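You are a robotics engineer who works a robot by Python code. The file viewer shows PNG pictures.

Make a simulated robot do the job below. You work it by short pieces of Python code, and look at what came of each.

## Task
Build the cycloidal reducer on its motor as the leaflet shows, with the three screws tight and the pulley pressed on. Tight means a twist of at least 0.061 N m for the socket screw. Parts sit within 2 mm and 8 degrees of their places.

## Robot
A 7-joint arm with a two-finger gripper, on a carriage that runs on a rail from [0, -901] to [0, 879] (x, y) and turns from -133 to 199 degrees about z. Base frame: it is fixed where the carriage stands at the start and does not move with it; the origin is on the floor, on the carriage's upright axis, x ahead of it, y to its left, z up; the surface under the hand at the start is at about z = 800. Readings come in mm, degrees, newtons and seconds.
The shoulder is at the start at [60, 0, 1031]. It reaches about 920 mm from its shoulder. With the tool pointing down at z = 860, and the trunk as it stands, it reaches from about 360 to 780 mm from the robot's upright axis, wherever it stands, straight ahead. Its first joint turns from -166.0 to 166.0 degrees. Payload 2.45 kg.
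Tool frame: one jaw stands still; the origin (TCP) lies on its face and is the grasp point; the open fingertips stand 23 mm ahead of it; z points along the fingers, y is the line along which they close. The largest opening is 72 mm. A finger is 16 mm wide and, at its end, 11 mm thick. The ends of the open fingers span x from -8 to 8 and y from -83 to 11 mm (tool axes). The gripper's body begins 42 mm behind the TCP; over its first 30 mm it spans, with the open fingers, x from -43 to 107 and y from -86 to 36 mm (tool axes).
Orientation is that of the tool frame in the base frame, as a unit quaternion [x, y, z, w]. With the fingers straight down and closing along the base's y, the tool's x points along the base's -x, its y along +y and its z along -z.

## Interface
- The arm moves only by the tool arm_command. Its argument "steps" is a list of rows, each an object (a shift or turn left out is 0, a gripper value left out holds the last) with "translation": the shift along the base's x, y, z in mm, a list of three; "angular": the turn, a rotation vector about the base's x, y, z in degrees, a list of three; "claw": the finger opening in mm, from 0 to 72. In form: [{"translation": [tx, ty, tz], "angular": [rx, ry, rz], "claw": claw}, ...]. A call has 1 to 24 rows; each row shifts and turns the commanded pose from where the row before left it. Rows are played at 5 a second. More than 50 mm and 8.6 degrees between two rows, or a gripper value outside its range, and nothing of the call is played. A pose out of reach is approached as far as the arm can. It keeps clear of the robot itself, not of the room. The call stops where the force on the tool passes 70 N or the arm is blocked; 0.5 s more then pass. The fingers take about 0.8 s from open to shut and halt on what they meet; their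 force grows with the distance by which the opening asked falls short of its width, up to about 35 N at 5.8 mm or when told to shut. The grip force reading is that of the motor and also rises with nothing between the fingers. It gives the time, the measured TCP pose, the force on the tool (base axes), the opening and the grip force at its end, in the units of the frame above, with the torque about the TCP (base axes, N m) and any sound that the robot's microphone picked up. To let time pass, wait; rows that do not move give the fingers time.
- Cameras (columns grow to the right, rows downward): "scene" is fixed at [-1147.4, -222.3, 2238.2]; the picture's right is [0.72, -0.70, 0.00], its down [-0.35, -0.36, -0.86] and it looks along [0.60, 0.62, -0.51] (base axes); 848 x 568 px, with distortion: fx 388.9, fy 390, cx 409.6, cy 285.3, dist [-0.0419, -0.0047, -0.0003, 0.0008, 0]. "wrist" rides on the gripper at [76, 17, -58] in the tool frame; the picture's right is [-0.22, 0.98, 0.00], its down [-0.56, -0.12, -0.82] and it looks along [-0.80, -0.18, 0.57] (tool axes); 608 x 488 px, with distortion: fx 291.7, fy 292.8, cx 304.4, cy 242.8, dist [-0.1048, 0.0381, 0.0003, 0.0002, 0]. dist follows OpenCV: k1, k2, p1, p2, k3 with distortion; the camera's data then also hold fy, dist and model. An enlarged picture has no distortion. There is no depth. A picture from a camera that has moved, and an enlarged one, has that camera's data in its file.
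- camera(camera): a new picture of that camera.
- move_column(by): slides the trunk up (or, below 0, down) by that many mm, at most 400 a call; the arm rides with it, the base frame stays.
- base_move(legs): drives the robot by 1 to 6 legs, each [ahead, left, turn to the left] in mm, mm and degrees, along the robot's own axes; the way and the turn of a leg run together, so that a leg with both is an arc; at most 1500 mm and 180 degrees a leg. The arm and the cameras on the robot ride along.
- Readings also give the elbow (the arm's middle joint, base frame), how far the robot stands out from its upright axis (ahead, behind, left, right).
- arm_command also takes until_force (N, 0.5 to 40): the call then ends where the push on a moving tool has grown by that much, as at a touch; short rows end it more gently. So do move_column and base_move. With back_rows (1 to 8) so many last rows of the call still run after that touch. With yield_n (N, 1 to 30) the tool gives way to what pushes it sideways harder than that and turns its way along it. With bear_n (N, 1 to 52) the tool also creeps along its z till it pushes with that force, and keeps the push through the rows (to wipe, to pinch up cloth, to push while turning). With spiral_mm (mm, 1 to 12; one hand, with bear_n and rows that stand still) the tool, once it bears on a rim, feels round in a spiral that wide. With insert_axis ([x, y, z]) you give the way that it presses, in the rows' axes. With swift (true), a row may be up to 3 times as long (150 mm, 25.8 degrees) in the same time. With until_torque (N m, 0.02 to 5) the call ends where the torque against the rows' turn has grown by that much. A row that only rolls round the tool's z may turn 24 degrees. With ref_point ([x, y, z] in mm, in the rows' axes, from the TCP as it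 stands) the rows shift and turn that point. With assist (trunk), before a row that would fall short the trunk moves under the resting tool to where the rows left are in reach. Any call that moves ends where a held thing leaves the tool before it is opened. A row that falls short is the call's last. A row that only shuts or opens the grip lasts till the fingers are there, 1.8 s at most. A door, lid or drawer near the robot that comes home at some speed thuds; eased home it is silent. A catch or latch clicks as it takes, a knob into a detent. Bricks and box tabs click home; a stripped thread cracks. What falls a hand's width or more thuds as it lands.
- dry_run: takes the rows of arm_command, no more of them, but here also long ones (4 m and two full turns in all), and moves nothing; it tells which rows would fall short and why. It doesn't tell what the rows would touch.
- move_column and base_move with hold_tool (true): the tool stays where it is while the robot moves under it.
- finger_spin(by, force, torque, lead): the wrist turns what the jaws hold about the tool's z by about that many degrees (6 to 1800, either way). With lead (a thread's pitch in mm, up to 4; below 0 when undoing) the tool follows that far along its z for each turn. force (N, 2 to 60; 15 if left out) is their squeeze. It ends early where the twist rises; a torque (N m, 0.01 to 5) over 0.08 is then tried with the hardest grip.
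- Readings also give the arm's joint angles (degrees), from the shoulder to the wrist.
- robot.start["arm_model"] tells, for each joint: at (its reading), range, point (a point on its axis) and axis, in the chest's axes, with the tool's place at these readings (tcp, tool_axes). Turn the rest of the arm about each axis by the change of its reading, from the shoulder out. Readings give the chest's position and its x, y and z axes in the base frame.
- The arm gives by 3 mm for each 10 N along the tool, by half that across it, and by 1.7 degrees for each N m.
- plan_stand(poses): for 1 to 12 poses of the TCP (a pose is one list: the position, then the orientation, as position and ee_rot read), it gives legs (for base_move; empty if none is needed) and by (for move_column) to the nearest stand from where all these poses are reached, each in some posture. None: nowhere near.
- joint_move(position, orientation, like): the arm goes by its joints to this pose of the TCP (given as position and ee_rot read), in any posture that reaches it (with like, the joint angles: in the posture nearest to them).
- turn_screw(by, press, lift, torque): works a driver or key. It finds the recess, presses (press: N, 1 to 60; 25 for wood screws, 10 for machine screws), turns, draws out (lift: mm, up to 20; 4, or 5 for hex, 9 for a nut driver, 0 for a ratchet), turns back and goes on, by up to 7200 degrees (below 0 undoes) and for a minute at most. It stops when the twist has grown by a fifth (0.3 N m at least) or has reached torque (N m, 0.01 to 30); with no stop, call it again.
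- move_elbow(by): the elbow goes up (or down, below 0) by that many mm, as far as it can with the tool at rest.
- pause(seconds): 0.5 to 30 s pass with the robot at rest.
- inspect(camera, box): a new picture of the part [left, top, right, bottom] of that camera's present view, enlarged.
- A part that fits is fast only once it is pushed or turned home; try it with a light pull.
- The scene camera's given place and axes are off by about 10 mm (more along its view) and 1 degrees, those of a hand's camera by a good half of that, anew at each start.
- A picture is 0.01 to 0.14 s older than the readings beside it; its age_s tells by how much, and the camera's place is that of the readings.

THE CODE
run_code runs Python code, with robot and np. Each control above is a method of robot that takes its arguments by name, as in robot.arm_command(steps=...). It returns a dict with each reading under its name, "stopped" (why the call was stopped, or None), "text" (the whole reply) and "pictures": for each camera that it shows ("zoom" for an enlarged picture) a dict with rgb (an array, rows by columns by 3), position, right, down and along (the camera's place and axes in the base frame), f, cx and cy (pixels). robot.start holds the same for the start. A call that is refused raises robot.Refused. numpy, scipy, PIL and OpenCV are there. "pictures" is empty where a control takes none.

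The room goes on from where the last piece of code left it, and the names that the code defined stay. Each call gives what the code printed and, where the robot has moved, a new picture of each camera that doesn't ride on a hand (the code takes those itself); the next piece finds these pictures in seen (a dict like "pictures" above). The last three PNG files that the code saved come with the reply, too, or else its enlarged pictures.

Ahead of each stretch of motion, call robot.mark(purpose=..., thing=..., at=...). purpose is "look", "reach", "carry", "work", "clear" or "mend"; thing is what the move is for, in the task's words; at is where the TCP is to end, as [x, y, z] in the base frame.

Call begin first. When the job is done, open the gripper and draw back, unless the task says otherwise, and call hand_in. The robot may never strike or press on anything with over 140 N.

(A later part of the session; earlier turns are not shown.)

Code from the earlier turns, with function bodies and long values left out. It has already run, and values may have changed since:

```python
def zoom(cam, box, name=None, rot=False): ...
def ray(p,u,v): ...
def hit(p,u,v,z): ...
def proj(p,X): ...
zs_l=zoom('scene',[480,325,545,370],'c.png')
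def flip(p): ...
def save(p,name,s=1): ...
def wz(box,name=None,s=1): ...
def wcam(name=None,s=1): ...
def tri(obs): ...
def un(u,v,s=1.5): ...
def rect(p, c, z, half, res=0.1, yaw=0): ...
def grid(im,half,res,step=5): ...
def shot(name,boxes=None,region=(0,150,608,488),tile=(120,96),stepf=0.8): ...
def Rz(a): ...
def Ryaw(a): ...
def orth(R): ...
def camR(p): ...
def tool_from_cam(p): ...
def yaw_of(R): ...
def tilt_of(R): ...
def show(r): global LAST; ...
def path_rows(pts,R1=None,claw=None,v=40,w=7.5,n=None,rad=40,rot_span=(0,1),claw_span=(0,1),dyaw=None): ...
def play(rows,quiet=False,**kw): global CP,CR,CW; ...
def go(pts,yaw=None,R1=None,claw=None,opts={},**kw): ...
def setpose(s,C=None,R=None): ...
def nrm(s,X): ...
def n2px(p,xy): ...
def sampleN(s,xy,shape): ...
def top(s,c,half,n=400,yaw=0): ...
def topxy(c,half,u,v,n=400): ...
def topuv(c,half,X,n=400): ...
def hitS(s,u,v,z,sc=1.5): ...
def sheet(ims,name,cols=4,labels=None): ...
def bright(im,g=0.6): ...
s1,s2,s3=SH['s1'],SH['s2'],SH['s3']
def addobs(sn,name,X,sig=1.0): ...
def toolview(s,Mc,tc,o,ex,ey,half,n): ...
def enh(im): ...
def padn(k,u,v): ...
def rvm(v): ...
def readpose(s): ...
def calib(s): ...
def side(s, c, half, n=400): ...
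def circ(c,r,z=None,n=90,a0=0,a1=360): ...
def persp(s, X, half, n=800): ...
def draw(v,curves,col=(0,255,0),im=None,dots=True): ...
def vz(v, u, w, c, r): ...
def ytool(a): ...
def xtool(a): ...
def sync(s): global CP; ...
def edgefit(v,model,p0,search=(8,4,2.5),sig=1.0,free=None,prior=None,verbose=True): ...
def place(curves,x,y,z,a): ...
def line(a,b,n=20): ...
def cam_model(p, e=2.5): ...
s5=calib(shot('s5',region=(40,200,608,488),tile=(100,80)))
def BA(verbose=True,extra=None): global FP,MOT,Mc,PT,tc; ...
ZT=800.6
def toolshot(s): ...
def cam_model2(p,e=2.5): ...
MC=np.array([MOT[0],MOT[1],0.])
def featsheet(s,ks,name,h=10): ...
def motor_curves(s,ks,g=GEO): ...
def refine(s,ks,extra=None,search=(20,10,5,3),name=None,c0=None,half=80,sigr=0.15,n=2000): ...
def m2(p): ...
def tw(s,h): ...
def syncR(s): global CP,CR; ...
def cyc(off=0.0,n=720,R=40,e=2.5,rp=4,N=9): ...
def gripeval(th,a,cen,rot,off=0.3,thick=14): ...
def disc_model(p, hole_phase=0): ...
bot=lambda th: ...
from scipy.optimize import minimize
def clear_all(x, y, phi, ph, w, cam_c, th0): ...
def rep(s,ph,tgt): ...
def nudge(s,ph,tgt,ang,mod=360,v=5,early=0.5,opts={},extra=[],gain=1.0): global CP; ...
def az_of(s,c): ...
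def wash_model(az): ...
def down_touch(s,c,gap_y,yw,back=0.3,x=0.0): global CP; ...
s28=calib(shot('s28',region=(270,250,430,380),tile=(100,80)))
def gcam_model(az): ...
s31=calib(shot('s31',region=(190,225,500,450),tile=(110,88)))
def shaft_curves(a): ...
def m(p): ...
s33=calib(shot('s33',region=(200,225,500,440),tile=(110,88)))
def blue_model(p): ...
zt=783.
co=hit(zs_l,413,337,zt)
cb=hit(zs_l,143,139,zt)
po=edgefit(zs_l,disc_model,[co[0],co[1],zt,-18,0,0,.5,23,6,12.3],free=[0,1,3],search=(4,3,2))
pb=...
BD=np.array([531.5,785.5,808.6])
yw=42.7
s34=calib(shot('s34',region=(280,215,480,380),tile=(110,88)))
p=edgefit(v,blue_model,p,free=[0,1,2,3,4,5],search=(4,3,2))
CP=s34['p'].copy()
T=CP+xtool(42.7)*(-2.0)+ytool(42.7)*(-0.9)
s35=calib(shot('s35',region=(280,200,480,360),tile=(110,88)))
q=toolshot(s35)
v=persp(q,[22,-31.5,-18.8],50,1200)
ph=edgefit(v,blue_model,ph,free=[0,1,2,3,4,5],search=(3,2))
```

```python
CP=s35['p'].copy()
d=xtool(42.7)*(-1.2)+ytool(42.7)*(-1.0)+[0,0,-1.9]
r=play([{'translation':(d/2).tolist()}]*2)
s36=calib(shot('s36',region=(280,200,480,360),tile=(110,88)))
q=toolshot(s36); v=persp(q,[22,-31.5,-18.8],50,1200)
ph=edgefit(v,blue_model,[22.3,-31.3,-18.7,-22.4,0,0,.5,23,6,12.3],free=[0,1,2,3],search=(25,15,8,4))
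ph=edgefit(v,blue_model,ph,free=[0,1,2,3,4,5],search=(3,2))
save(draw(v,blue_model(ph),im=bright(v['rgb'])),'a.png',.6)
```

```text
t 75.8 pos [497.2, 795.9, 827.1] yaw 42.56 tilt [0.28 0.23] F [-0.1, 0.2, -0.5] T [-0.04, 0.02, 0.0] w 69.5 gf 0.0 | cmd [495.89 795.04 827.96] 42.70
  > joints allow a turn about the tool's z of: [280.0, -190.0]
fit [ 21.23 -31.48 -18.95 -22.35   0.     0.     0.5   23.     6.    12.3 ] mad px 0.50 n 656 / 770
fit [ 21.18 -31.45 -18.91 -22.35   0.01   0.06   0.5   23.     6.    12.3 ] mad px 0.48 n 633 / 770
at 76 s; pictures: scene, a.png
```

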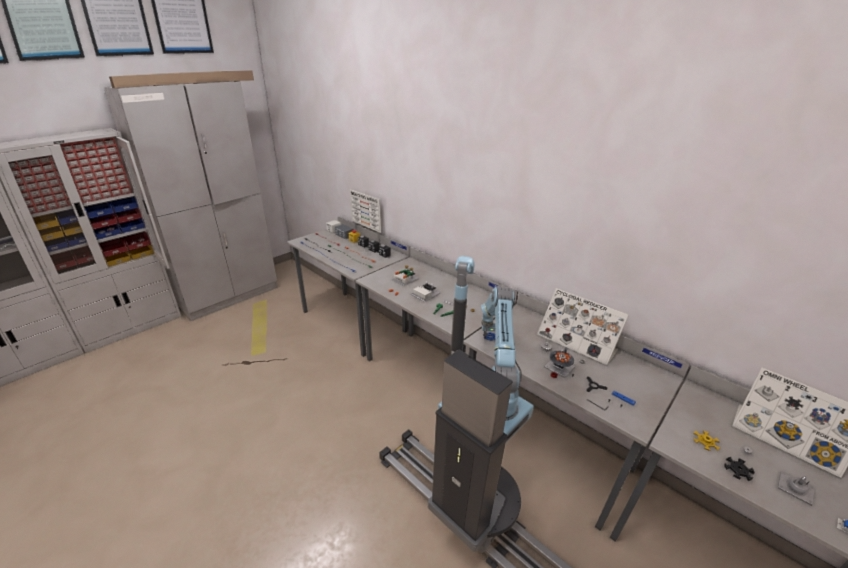

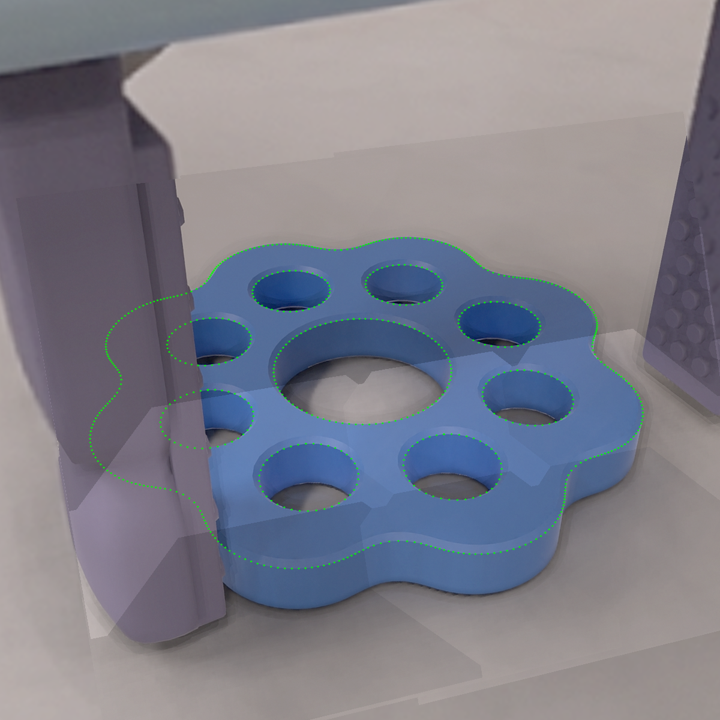

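```python
CP=s36['p'].copy()
robot.mark(purpose='carry',thing='blue disc',at=[548,339,905])
r=play([{'translation':(xtool(42.7)*0.8+ytool(42.7)*(-0.3)+[0,0,-0.4]).tolist()},{'claw':0},{'translation':[0,0,2]},{'translation':[0,0,4]},{'translation':[0,0,4]}])
s37=calib(shot('s37',region=(280,200,480,360),tile=(110,88)))
q=toolshot(s37); v=persp(q,[22,-30,-18.8],50,1200)
ph=edgefit(v,blue_model,[22.3,-29.6,-18.5,-22.6,0,0,.5,23,6,12.3],free=[0,1,2,3],search=(25,15,8,4))
ph37=edgefit(v,blue_model,ph,free=[0,1,2,3,4,5],search=(3,2))
save(draw(v,blue_model(ph37),im=bright(v['rgb'])),'a.png',.6)
wB=r['width']
for need in (0.3,0.15):
    def cons(z):
        dp,f,m,c,_=clear_all(*z[:3],ph37,wB,(-2.5,0),0); return np.r_[dp-need,f-z[3],m-z[3],c+0.1]
    s_=minimize(lambda z:-z[3],[-2.5,0,22.5,0],constraints={'type':'ineq','fun':cons},method='SLSQP',options=dict(eps=1e-3))
    dp,f,m,c,yw=clear_all(*s_.x[:3],ph37,wB,(-2.5,0),0); print(need,s_.x,'disc',dp.min().round(2),'fixed',np.sort(f)[:2],'mov',np.sort(m)[:2],'cam %.2f yaw %.2f'%(c,yw))
dp,f,m,c,yw=clear_all(-2.5,0,22.5,ph37,wB,(-2.5,0),0); print('nominal',dp.min(),f[:9],m[:9],yw)
```

```text
t 77.6 pos [496.1, 793.5, 837.0] yaw 42.56 tilt [0.28 0.23] F [0.0, -0.7, -0.6] T [0.0, 0.0, 0.0] w 59.4 gf 33.6 | cmd [496.29 795.49 836.8 ] 42.70
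  > joints allow a turn about the tool's z of: [280.0, -190.0]
fit [ 22.81 -29.79 -18.25 -22.83   0.     0.     0.5   23.     6.    12.3 ] mad px 0.70 n 634 / 770
fit [ 22.56 -29.62 -18.03 -22.79   0.19   0.19   0.5   23.     6.    12.3 ] mad px 0.49 n 623 / 770
0.3 [-2.73 -0.08 22.21  0.88] disc 0.32 fixed [0.88 0.88] mov [0.88 0.88] cam 0.18 yaw -180.00
0.15 [-2.73 -0.08 22.21  0.88] disc 0.32 fixed [0.88 0.88] mov [0.88 0.88] cam 0.18 yaw -180.00
nominal 0.500003114788111 [27.74 51.23 65.14 67.81 61.94 48.26 28.23  1.31  0.47] [28.29  1.03  0.91 27.88 48.07 61.92 67.96 65.42 51.71] -179.7114333208859
at 78 s; pictures: scene, a.png
```

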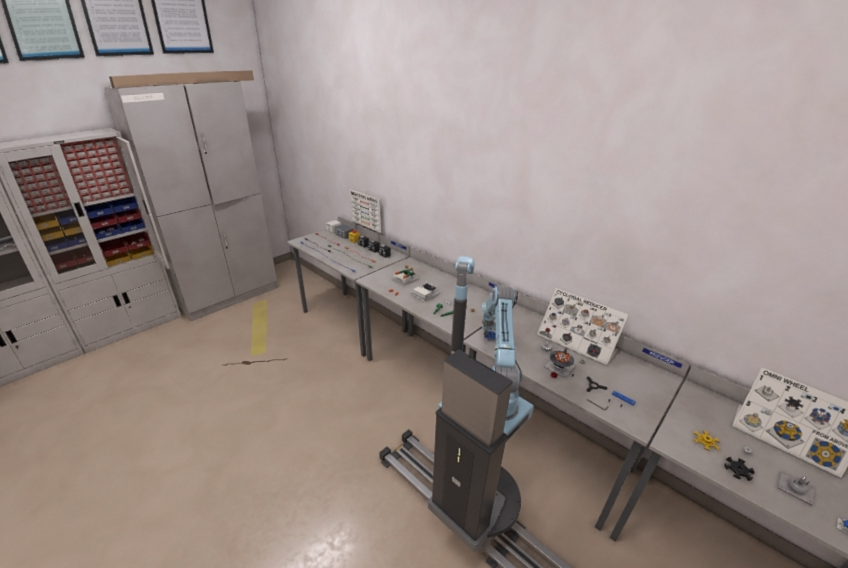

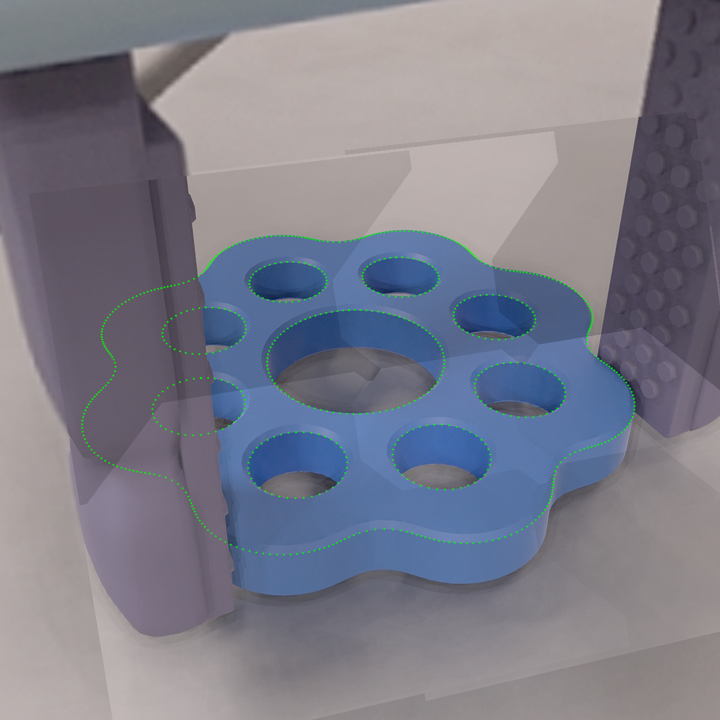

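```python
BC=MC+[-0.05,2.65,0]
CP=s37['p'].copy(); yw=90.0
T=BC+[0,0,895+8]-Rz(yw)@ph37[:3]; print(T)
r=go([[CP[0],CP[1],885],[515,650,945],[T[0],T[1],945],T],yaw=yw,rad=50,v=40,rot_span=(0.05,0.85))
s38=calib(shot('s38',region=(220,215,560,440),tile=(110,88))); save(s38['full'],'b.png',1.5)
q=toolshot(s38); v=persp(q,[22,-30,-18.8],50,1200)
ph38=edgefit(v,blue_model,ph37,free=[0,1,2,3,4,5],search=(8,4,2))
KS=['post0','pin0','pin1','pin8']
v=refine(s38,KS,name='a.png'); d,a=rep(s38,ph38,BC)
```

```text
[548.   338.91 921.03]
t 81.3 pos [547.6, 340.7, 921.2] yaw 89.84 tilt [0.08 0.24] F [-0.4, -0.3, -1.3] T [0.01, 0.02, 0.01] w 59.4 gf 34.4 | cmd [548.   338.91 921.03] 90.00
  > joints allow a turn about the tool's z of: [360.0, -100.0]
fit [ 22.54 -29.61 -18.04 -22.8    0.17   0.23   0.5   23.     6.    12.3 ] mad px 0.49 n 618 / 770
fit [-0.32 -0.46 -0.22  0.09 -0.06 -0.02] mad px 0.35 n 320 / 360
tool [547.22 341.34 921.79] yaw 89.86 tilt [0.07 0.1 ] vs reading [0.36 0.5  0.28]
off [ -0.71   2.37 903.82] angle 67.06 part tilt [0.1  0.13]
at 81 s; pictures: scene, b.png, a.png
```

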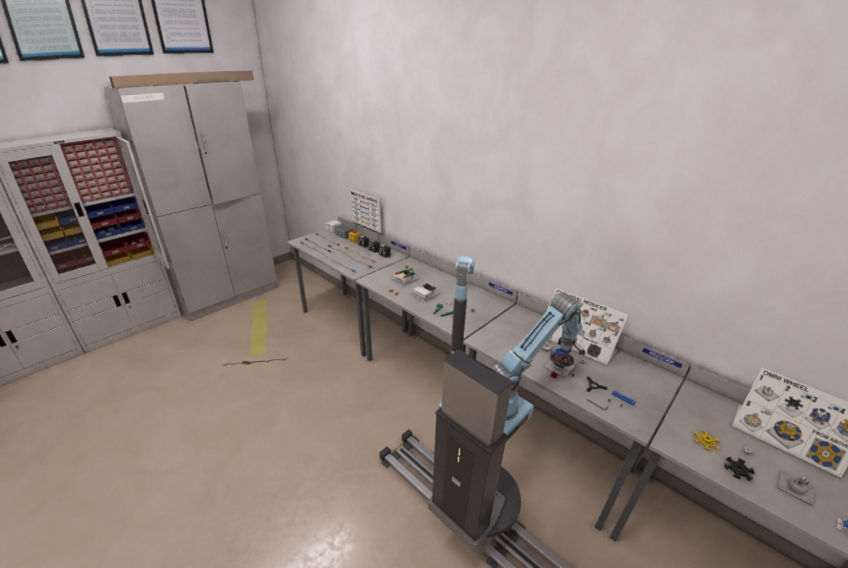

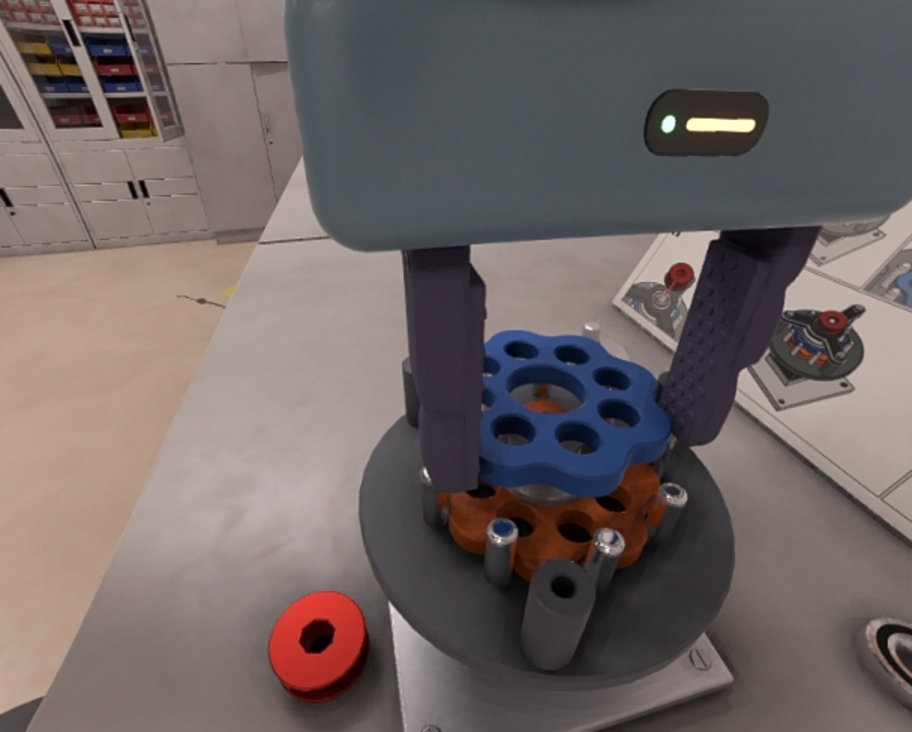

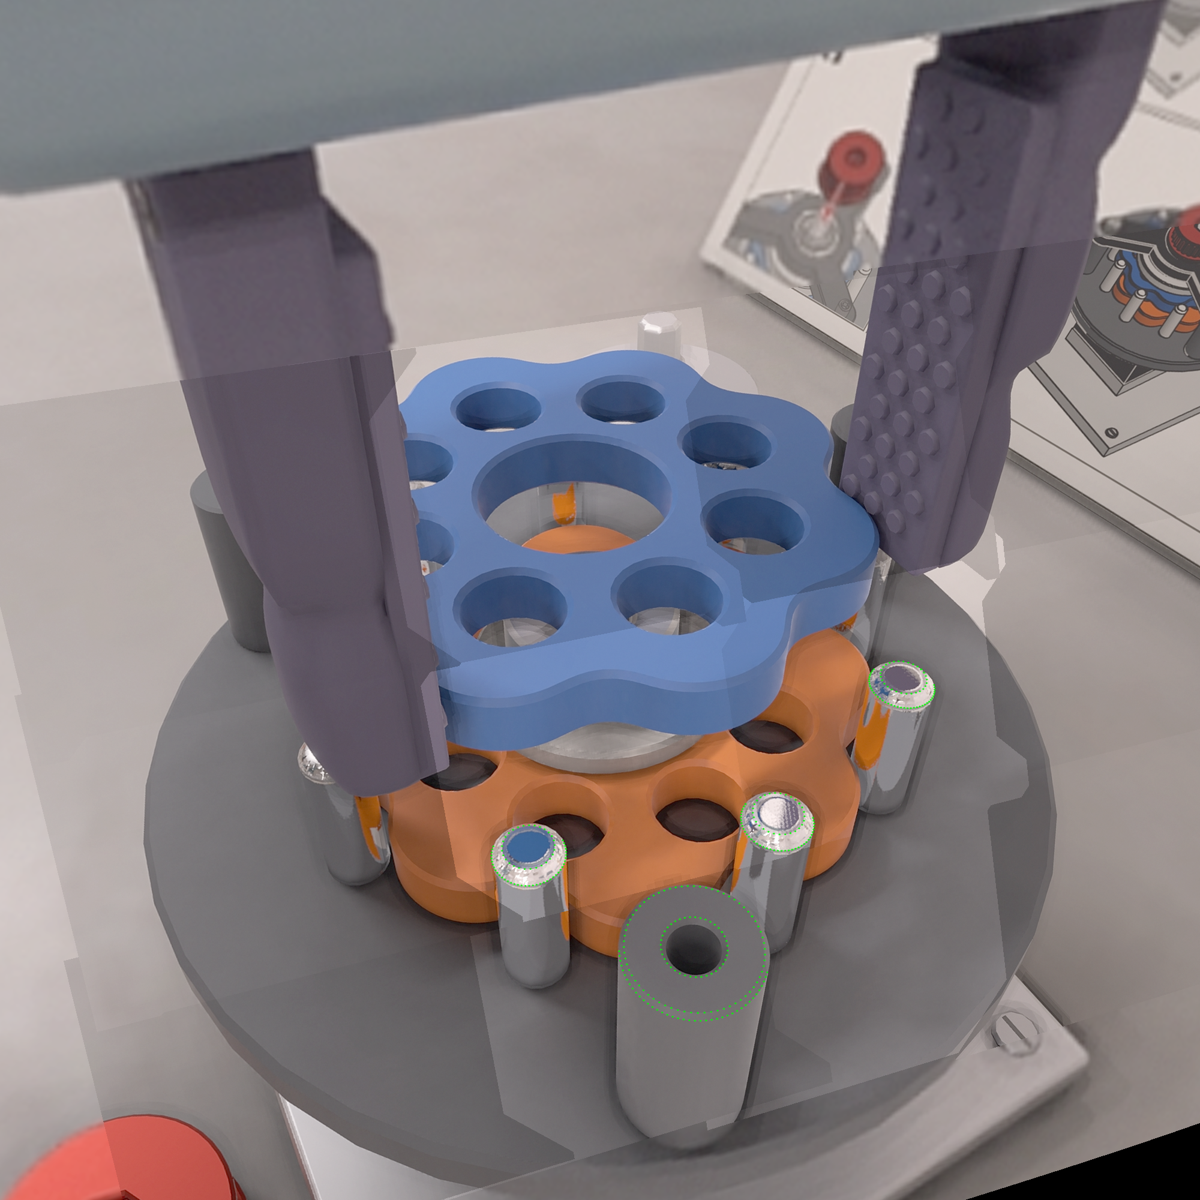

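```python
s38['tiles']+=[wz([165,385,265,475])]
r=nudge(s38,ph38,BC+[0,0,889.6+8],22.2,45,v=3,gain=0.65,opts=dict(until_force=4))
s39=calib(shot('s39',region=(260,285,480,430),tile=(100,80))); v=refine(s39,KS); d,a=rep(s39,ph38,BC)
save(bright(persp(s39,MC+[0,0,885],60)['rgb']),'a.png')
```

```text
off [-0.71  2.37  6.22] angle 67.06 part tilt [0.1  0.13]
t 82.2 pos [548.3, 338.4, 915.3] yaw 90.32 tilt [-0.    0.16] F [-0.2, 0.2, 0.5] T [0.01, 0.02, 0.0] w 59.4 gf 33.8 | cmd [547.74 339.72 915.57] 90.14
  > joints allow a turn about the tool's z of: [360.0, -100.0]
fit [-0.75  0.37 -0.07  0.08  0.02  0.05] mad px 0.35 n 329 / 360
tool [548.26 338.46 915.13] yaw 90.30 tilt [0.02 0.1 ] vs reading [ 0.72 -0.3   0.09]
off [  0.14  -0.27 897.14] angle 67.50 part tilt [0.15 0.13]
at 82 s; pictures: scene, a.png
```

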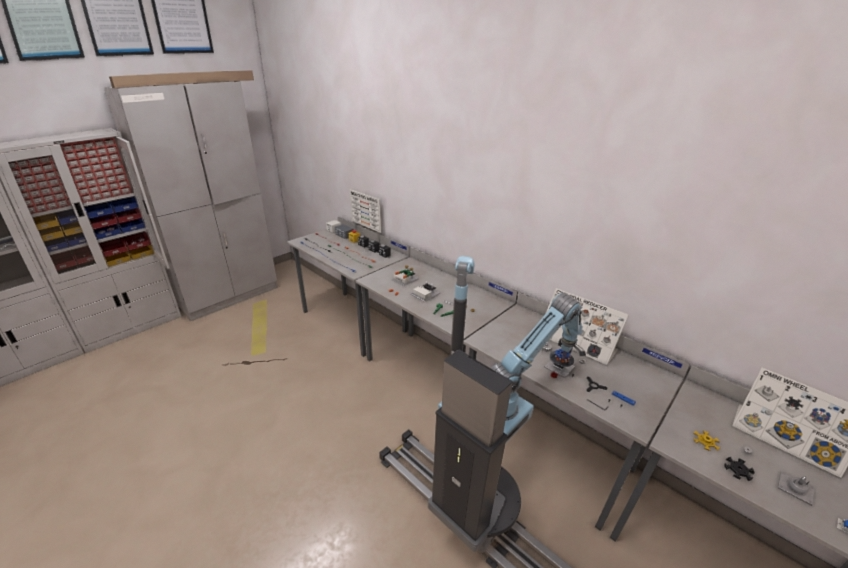

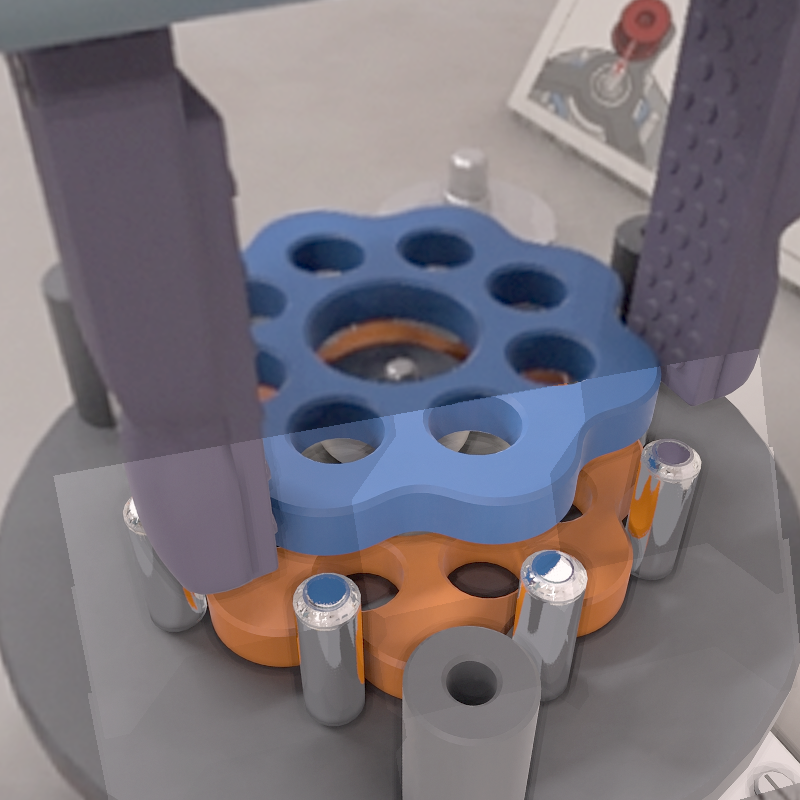

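```python
CP=s39['p'].copy()
rows=[{'translation':[-0.1,0.25,-1.0]}]+[{'translation':[0,0,-1.2]}]*7+[{'translation':[0,0,-0.8]}]*7
r=play(rows,until_force=7)
s40=calib(shot('s40',region=(250,200,490,420),tile=(110,88))); v=refine(s40,KS,name='a.png')
q=toolshot(s40); v=persp(q,[22,-30,-18.8],50,1200)
ph40=edgefit(v,blue_model,ph38,free=[0,1,2,3,4,5],search=(8,4,2)); d,a=rep(s40,ph40,BC)
```

```text
t 85.6 pos [549.0, 338.8, 904.7] yaw 90.32 tilt [0.32 0.33] F [-0.1, -0.7, 0.5] T [0.02, -0.04, -0.01] w 59.4 gf 34.0 | cmd [549.  338.8 904.7] 90.14
STOPPED: stopped in row 14: the force on the tool changed by as much as was asked; the commanded pose now lies on the row's line, as far along as the tool got
  > joints allow a turn about the tool's z of: [360.0, -100.0]
  > stopped in row 14: the force on the tool changed by as much as was asked; the commanded pose now lies on the row's line, as far along as the tool got
fit [ 0.1   1.3   0.95  0.04 -0.01  0.02] mad px 0.37 n 325 / 360
tool [548.38 338.74 904.21] yaw 90.23 tilt [0.37 0.26] vs reading [-0.11 -1.28 -0.94]
fit [ 22.53 -29.62 -17.95 -22.78   0.2   -0.07   0.5   23.     6.    12.3 ] mad px 0.51 n 602 / 770
off [  0.4    0.   886.55] angle 67.45 part tilt [-0.17 -0.33]
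at 86 s; pictures: scene, a.png
```

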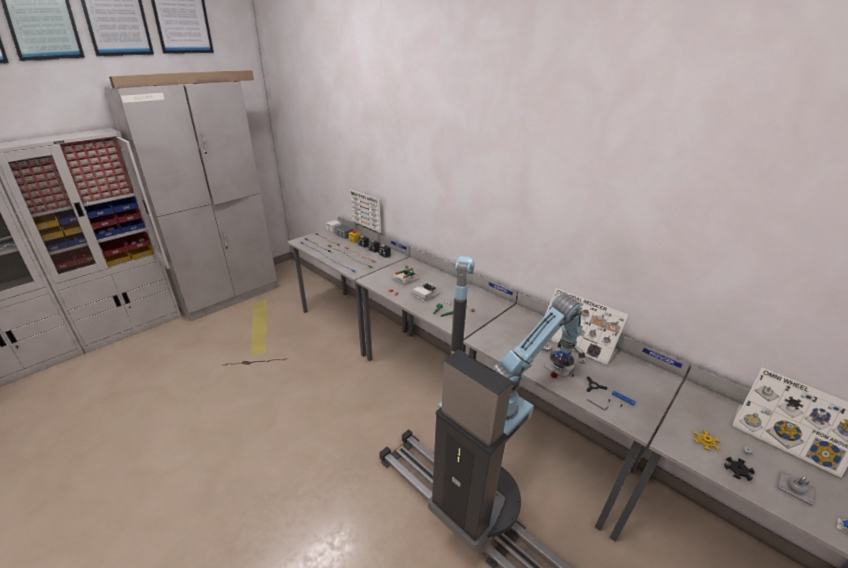

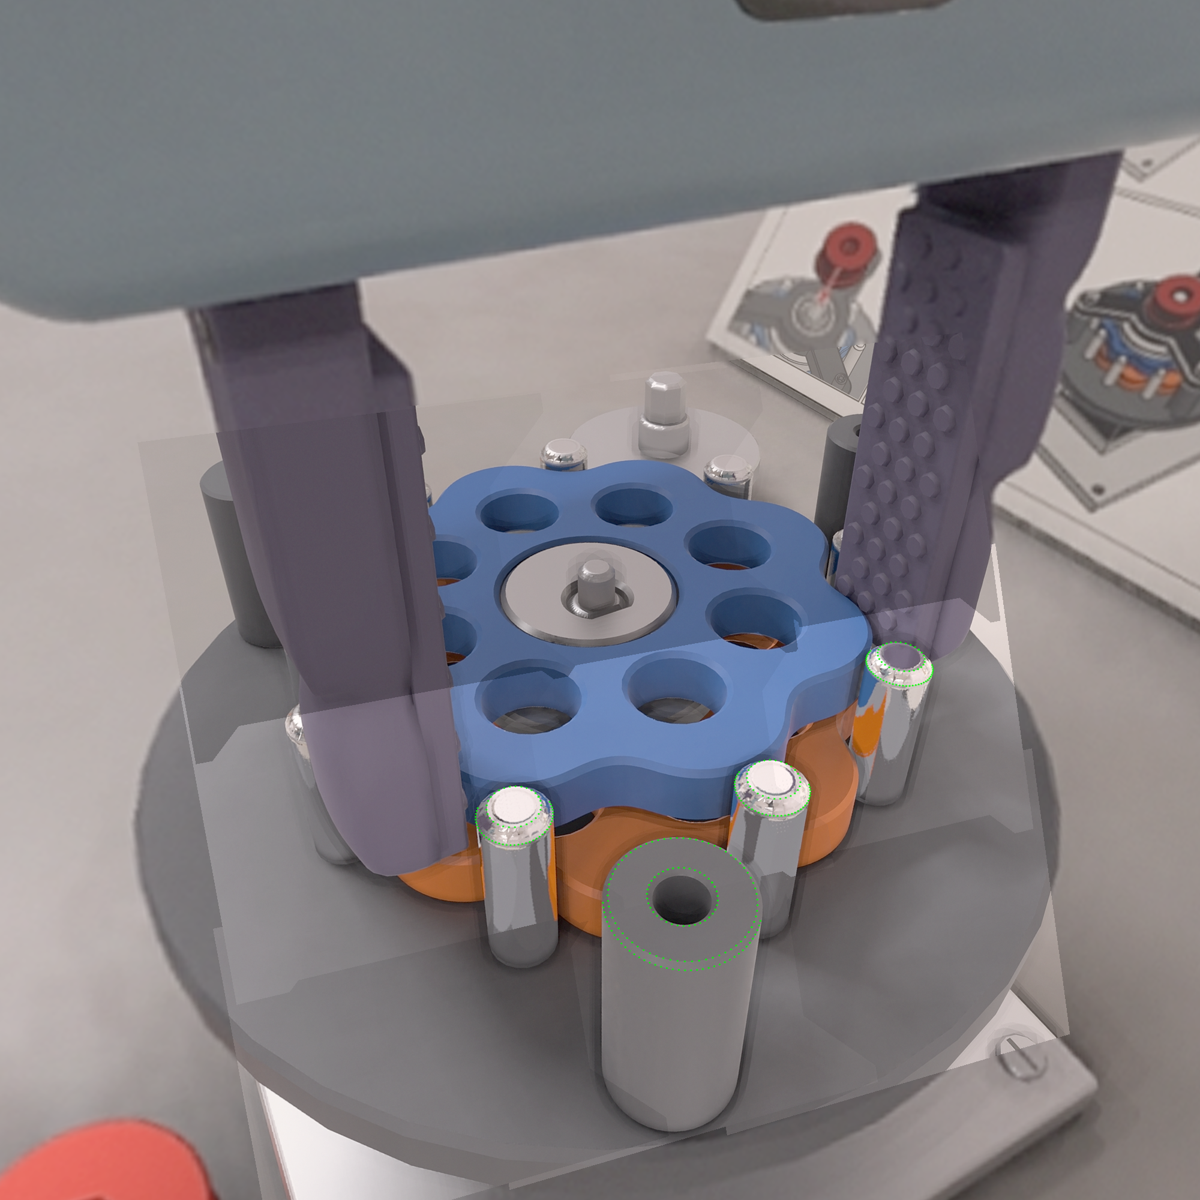

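```python
X,e=tri([(dict(s31['full'],position=s31['C'],right=s31['R'][:,0],down=s31['R'][:,1],along=s31['R'][:,2]),*un(169,448)),(dict(s5['full'],position=s5['C'],right=s5['R'][:,0],down=s5['R'][:,1],along=s5['R'][:,2]),*un(139,378)),(dict(s2['full'],position=s2['C'],right=s2['R'][:,0],down=s2['R'][:,1],along=s2['R'][:,2]),*un(303,331)),(dict(s38['full'],position=s38['C'],right=s38['R'][:,0],down=s38['R'][:,1],along=s38['R'][:,2]),*un(591,326))])
print(X,e); CA=X.copy()
vs=[persp(s,[X[0],X[1],822],40,1000) for s in (s31,s5,s28)]
for v,f in zip(vs,'abc'): save(bright(v['rgb']),f+'.png')
```

```text
[669.51 490.62 845.65] [0.09, 0.14, 0.27, 0.35]
at 86 s; pictures: a.png, b.png, c.png
```

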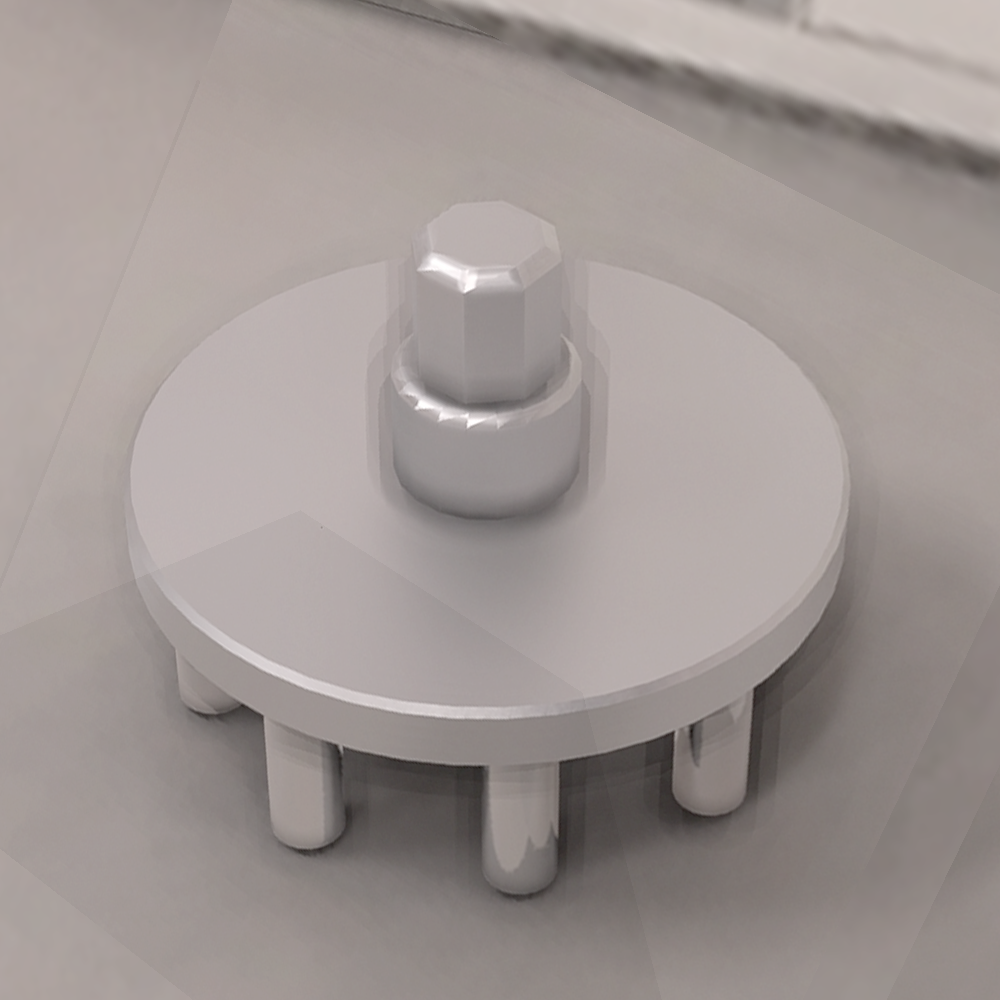

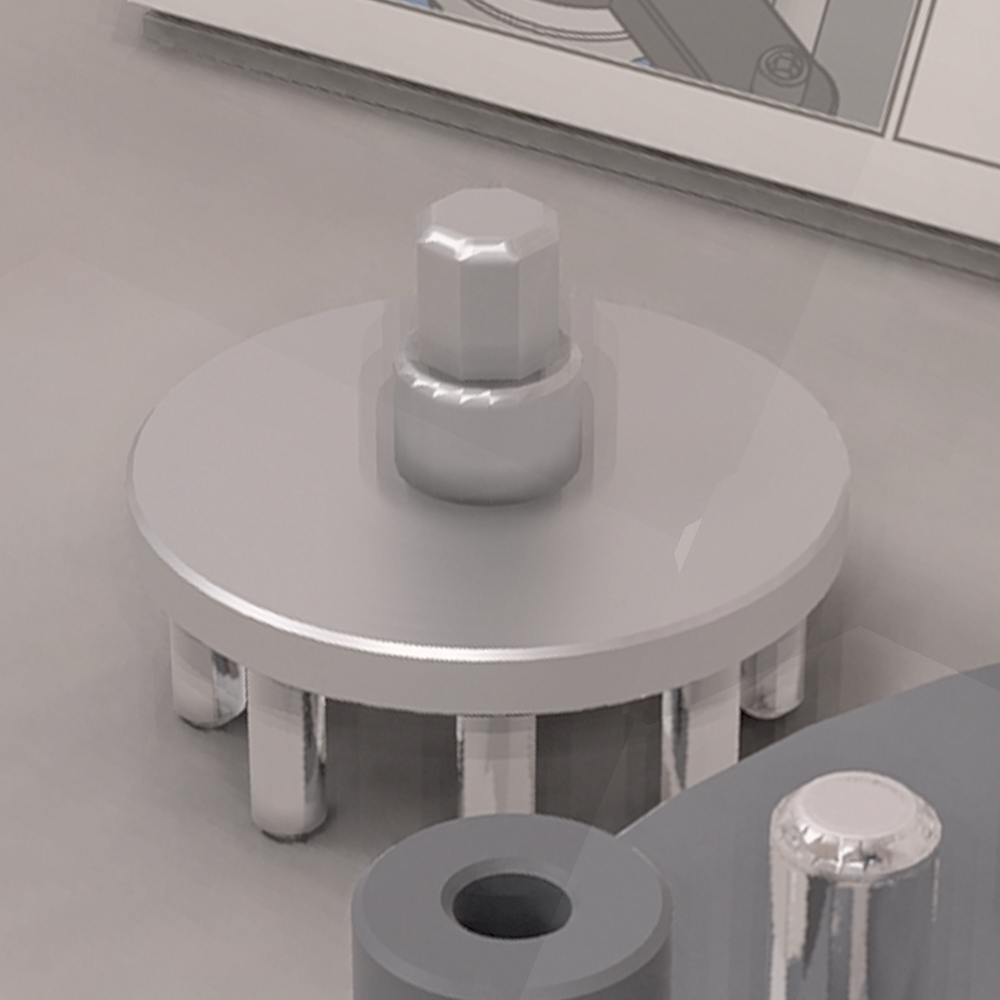

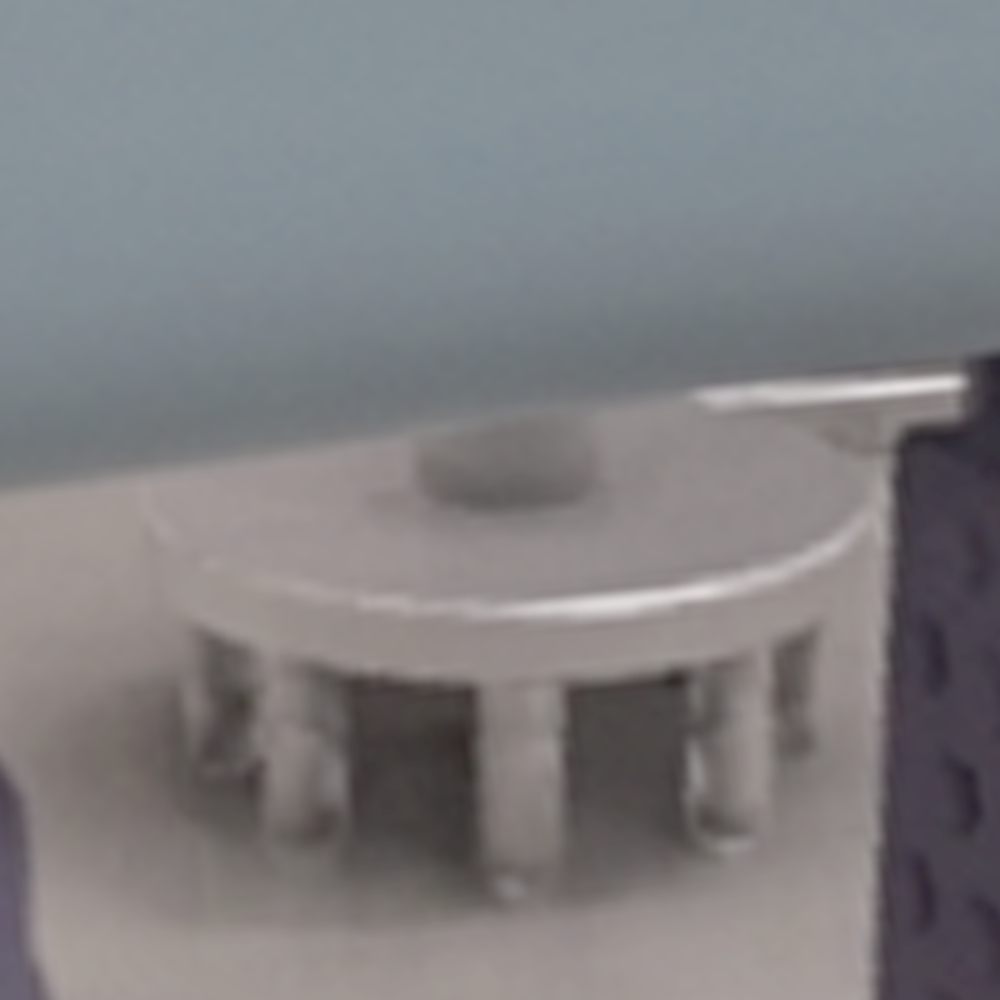

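```python
CG=dict(Rf=28.5,zf=24.5,zb=19,rp=3.0,rh=7.3,zh=33.5,ao=5.4,zt=45)
def vline(c,r,C,z0,z1,sgn,n=12):
    d=np.array(C[:2])-np.array(c[:2]); L=np.linalg.norm(d); a=np.arctan2(d[1],d[0])+sgn*np.arccos(r/L)
    q=np.array([c[0]+r*np.cos(a),c[1]+r*np.sin(a)]); return line([*q,z0],[*q,z1],n)
def carrier_curves(Cl,g,pins=(-1,0,1),top=True,zpin=(2,9)):
    az=np.degrees(np.arctan2(Cl[1],Cl[0])); k0=int(round(az/45))
    cs=[circ([0,0,g['zf']-.6],g['Rf'],n=100,a0=az-130,a1=az+130),circ([0,0,g['zf']],g['Rf']-.6,n=50,a0=az-50,a1=az+50),circ([0,0,g['zb']+.6],g['Rf'],n=60,a0=az-60,a1=az+60)]
    for k in pins:
        c=23*np.array([np.cos(np.radians(45*(k0+k))),np.sin(np.radians(45*(k0+k))),0])
        cs+=[vline(c,g['rp'],Cl,*zpin,1),vline(c,g['rp'],Cl,*zpin,-1),circ([c[0],c[1],1.0],g['rp'],n=14,a0=az-70,a1=az+70)]
    cs+=[circ([0,0,g['zf']],g['rh'],n=25,a0=az-70,a1=az+70),circ([0,0,g['zh']-.8],g['rh'],n=25,a0=az-80,a1=az+80)]
    if top:
        Rv=g['ao']/np.cos(np.pi/8); V=lambda k,r,z:[r*np.cos(np.radians(45*k+22.5)),r*np.sin(np.radians(45*k+22.5)),z]
        for k in range(8): cs.append(line(V(k,Rv-.85,g['zt']),V(k+1,Rv-.85,g['zt']),8)[1:-1])
        for k in range(k0-2,k0+2): cs.append(line(V(k,Rv,g['zh']+1),V(k,Rv,g['zt']-1.5),10))
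    return cs
def rigid_model(C,curves,g,keys=(),p_ref=None,**kw):
    # the camera's place in the part's frame is frozen at p_ref, so that the curves keep their count
    Cl=(rvm([p_ref[4],p_ref[5],0])@Rz(p_ref[3])).T@(C-np.array(p_ref[:3]))
    def m(p):
        R=rvm([p[4],p[5],0])@Rz(p[3]); gg=dict(g); gg.update(dict(zip(keys,p[6:])))
        return [c@R.T+np.array(p[:3]) for c in curves(Cl,gg,**kw)]
    return m
v=vs[0]; pb=hit(v,521,862,ZT+1); print(pb)
c0=hit(v,489,235,845.6); a0=np.degrees(np.arctan2(pb[1]-c0[1],pb[0]-c0[0])); print(c0,a0,np.linalg.norm((pb-c0)[:2]))
keys=list(CG); p0=np.r_[c0[0],c0[1],ZT,a0,0,0,[CG[k] for k in keys]]
m=rigid_model(s31['C'],carrier_curves,CG,keys,p0)
p=edgefit(v,m,p0,free=[0,1,3]+list(range(6,14)),search=(10,6,4,2)); print(dict(zip(keys,p[6:].round(2))))
save(draw(v,m(p),im=bright(v['rgb'])),'a.png')
```

```text
[652.73 478.95 801.6 ]
[671.91 492.93 845.6 ] -143.91492563262742 23.731682712544067
fit [ 670.8   492.57  800.6  -143.49    0.      0.     28.4    24.46   21.7
    2.98    7.85   35.84    5.44   45.62] mad px 0.34 n 322 / 462
{'Rf': np.float64(28.4), 'zf': np.float64(24.46), 'zb': np.float64(21.7), 'rp': np.float64(2.98), 'rh': np.float64(7.85), 'zh': np.float64(35.84), 'ao': np.float64(5.44), 'zt': np.float64(45.62)}
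at 86 s; pictures: a.png
```

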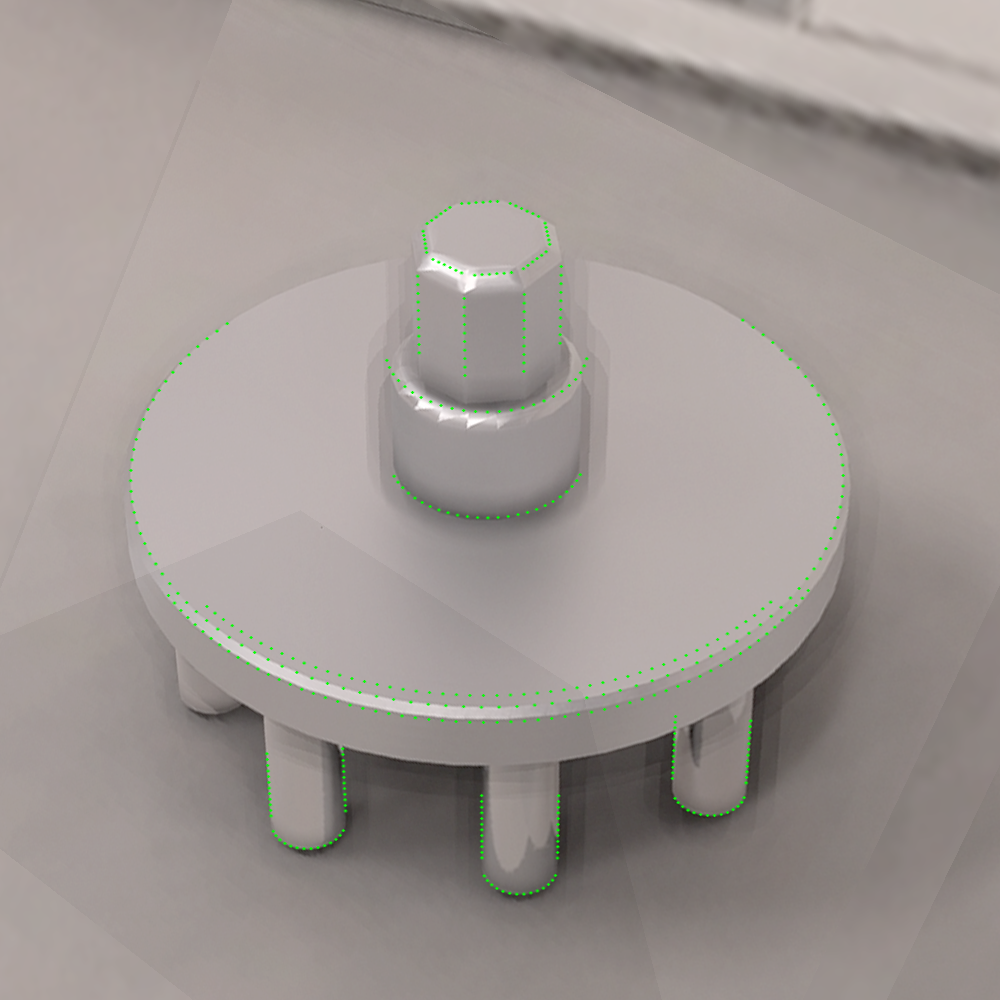

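```python
CG.update(Rf=28.5,zf=23.6,zb=17.4,rp=3,rh=7.4,zh=33.8,ao=5.45,zt=45.6)
p0=np.r_[p[:6],[CG[k] for k in keys]]
p=edgefit(v,m,p0,free=[0,1,3]+list(range(6,14)),search=(5,4,3,2)); print(dict(zip(keys,p[6:].round(2).tolist())))
save(draw(v,m(p),im=bright(v['rgb'])),'a.png'); pC=p[:6].copy(); CG.update(dict(zip(keys,p[6:])))
```

```text
fit [ 670.8   492.58  800.6  -143.48    0.      0.     28.98   23.82   17.8
    2.98    7.44   33.84    5.47   45.58] mad px 0.26 n 404 / 462
{'Rf': 28.98, 'zf': 23.82, 'zb': 17.8, 'rp': 2.98, 'rh': 7.44, 'zh': 33.84, 'ao': 5.47, 'zt': 45.58}
at 86 s; pictures: a.png
```

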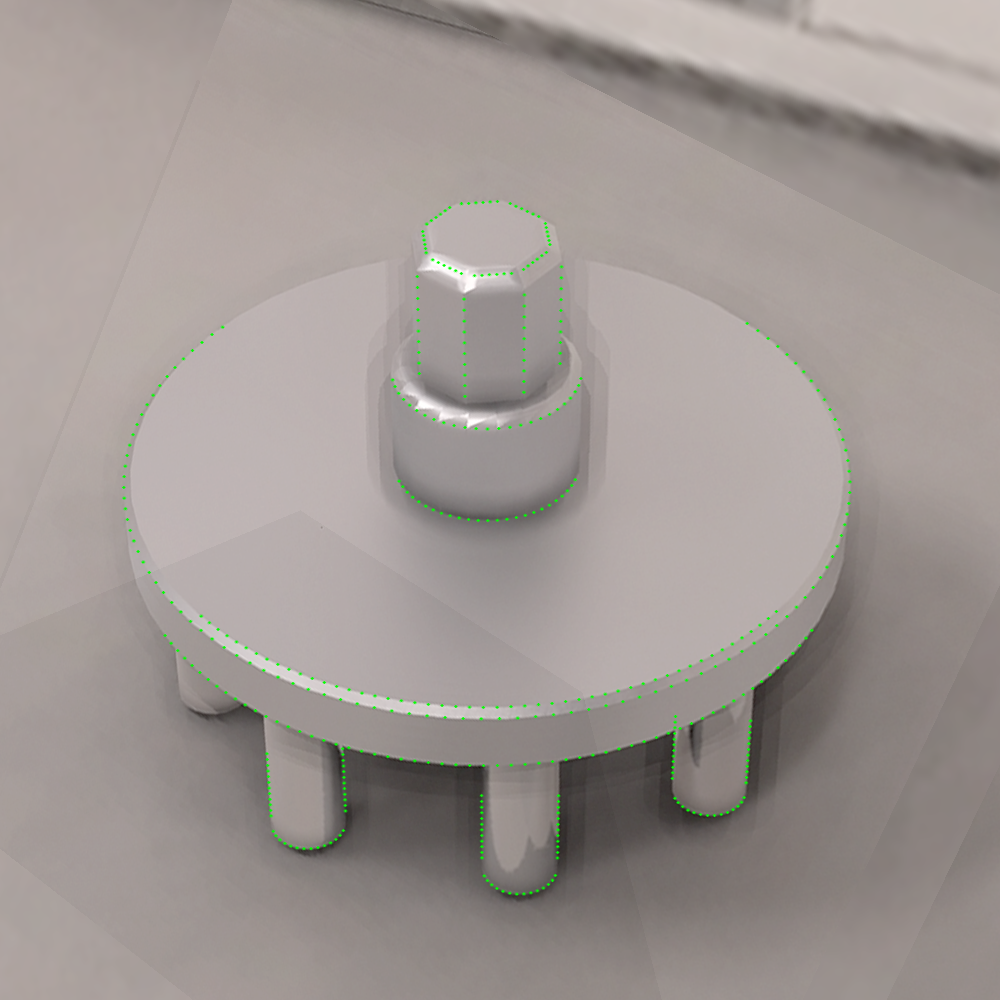

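```python
def fullv(s): return dict(s['full'],position=s['C'],right=s['R'][:,0],down=s['R'][:,1],along=s['R'][:,2])
LT,e=tri([(fullv(s1),54,136),(fullv(s5),*un(26,15))]); print('leaflet top left',LT,e)
CP=s40['p'].copy(); CR=Ryaw(90.1)
robot.mark(purpose='clear',thing='blue disc',at=[547,339,940])
r=play([{'claw':65},{'translation':(ytool(90)*1.1+[0,0,0.5]).tolist()}]+[{'translation':[0,0,z]} for z in (4,8,14)])
s41=calib(shot('s41',region=(250,230,520,440),tile=(110,88))); v=refine(s41,KS+['pin2'])
v=persp(s41,BC+[0,0,886.5],55,1200)
p=edgefit(v,blue_model,[BC[0],BC[1],886.5,22.4,0,0,.5,23,6,12.3],free=[0,1,2,3],search=(15,8,4)); p=edgefit(v,blue_model,p,free=[0,1,2,3,4,5],search=(3,2)); pBl=p.copy(); print(p[:3]-MC)
save(draw(v,blue_model(p),im=bright(v['rgb'])),'b.png',.7)
yw=36.5
T=pC[:3]+7.0*ytool(yw); T[2]=846.4+23+8
robot.mark(purpose='reach',thing='output carrier',at=[T[0],T[1],859.6])
r=go([[CP[0],CP[1],950],[T[0],T[1],940],T],yaw=yw,claw=22,v=36,rad=45,rot_span=(0.03,.85))
s42=calib(shot('s42',region=(250,230,460,420),tile=(100,80)))
v=persp(s42,pC[:3]+[0,0,22],40,1000); m=rigid_model(s42['C'],carrier_curves,CG,(),pC)
p=edgefit(v,m,pC,free=[0,1],search=(30,20,10,5)); p=edgefit(v,m,p,free=[0,1,2,3],search=(5,3,2)); pC2=p.copy()
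save(draw(v,m(p),im=bright(v['rgb'])),'a.png')
print('in tool',s42['Rt'].T@(p[:3]+[0,0,40]-s42['p']),p[3]-yaw_of(s42['Rt']),s42['p'],tilt_of(s42['Rt']))
```

```text
leaflet top left [ 900.18  600.83 1065.45] [0.23, 0.23]
t 87.2 pos [546.7, 337.3, 931.9] yaw 90.24 tilt [ 0.   -0.16] F [0.6, 0.2, -0.9] T [-0.01, -0.02, 0.0] w 65.2 gf 0.0 | cmd [547.28 338.74 930.71] 90.10
  > joints allow a turn about the tool's z of: [360.0, -100.0]
fit [-1.03  0.75  0.51  0.1   0.02 -0.  ] mad px 0.32 n 373 / 430
tool [546.92 337.51 931.38] yaw 90.24 tilt [ 0.07 -0.23] vs reading [ 1.02 -0.68 -0.48]
fit [578.27 361.6  886.57  23.71   0.     0.     0.5   23.     6.    12.3 ] mad px 0.29 n 619 / 770
fit [578.32 361.7  886.45  23.67   0.02  -0.14   0.5   23.     6.    12.3 ] mad px 0.25 n 607 / 770
[  0.65   2.88 886.45]
t 90.3 pos [665.2, 497.2, 876.7] yaw 36.47 tilt [0.07 0.14] F [0.6, 0.3, 0.0] T [0.02, -0.02, 0.0] w 22.1 gf 0.0 | cmd [666.64 498.2  877.4 ] 36.50
  > joints allow a turn about the tool's z of: [310.0, -150.0]
fit [ 670.36  493.16  800.6  -143.48    0.      0.  ] mad px 0.50 n 360 / 462
fit [ 670.24  493.15  800.87 -143.33    0.      0.  ] mad px 0.35 n 343 / 462
in tool [-1.16 -6.3  35.87] -179.75919281814225 [665.56 497.44 876.75] [0.   0.15]
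at 90 s; pictures: scene, b.png, a.png
```

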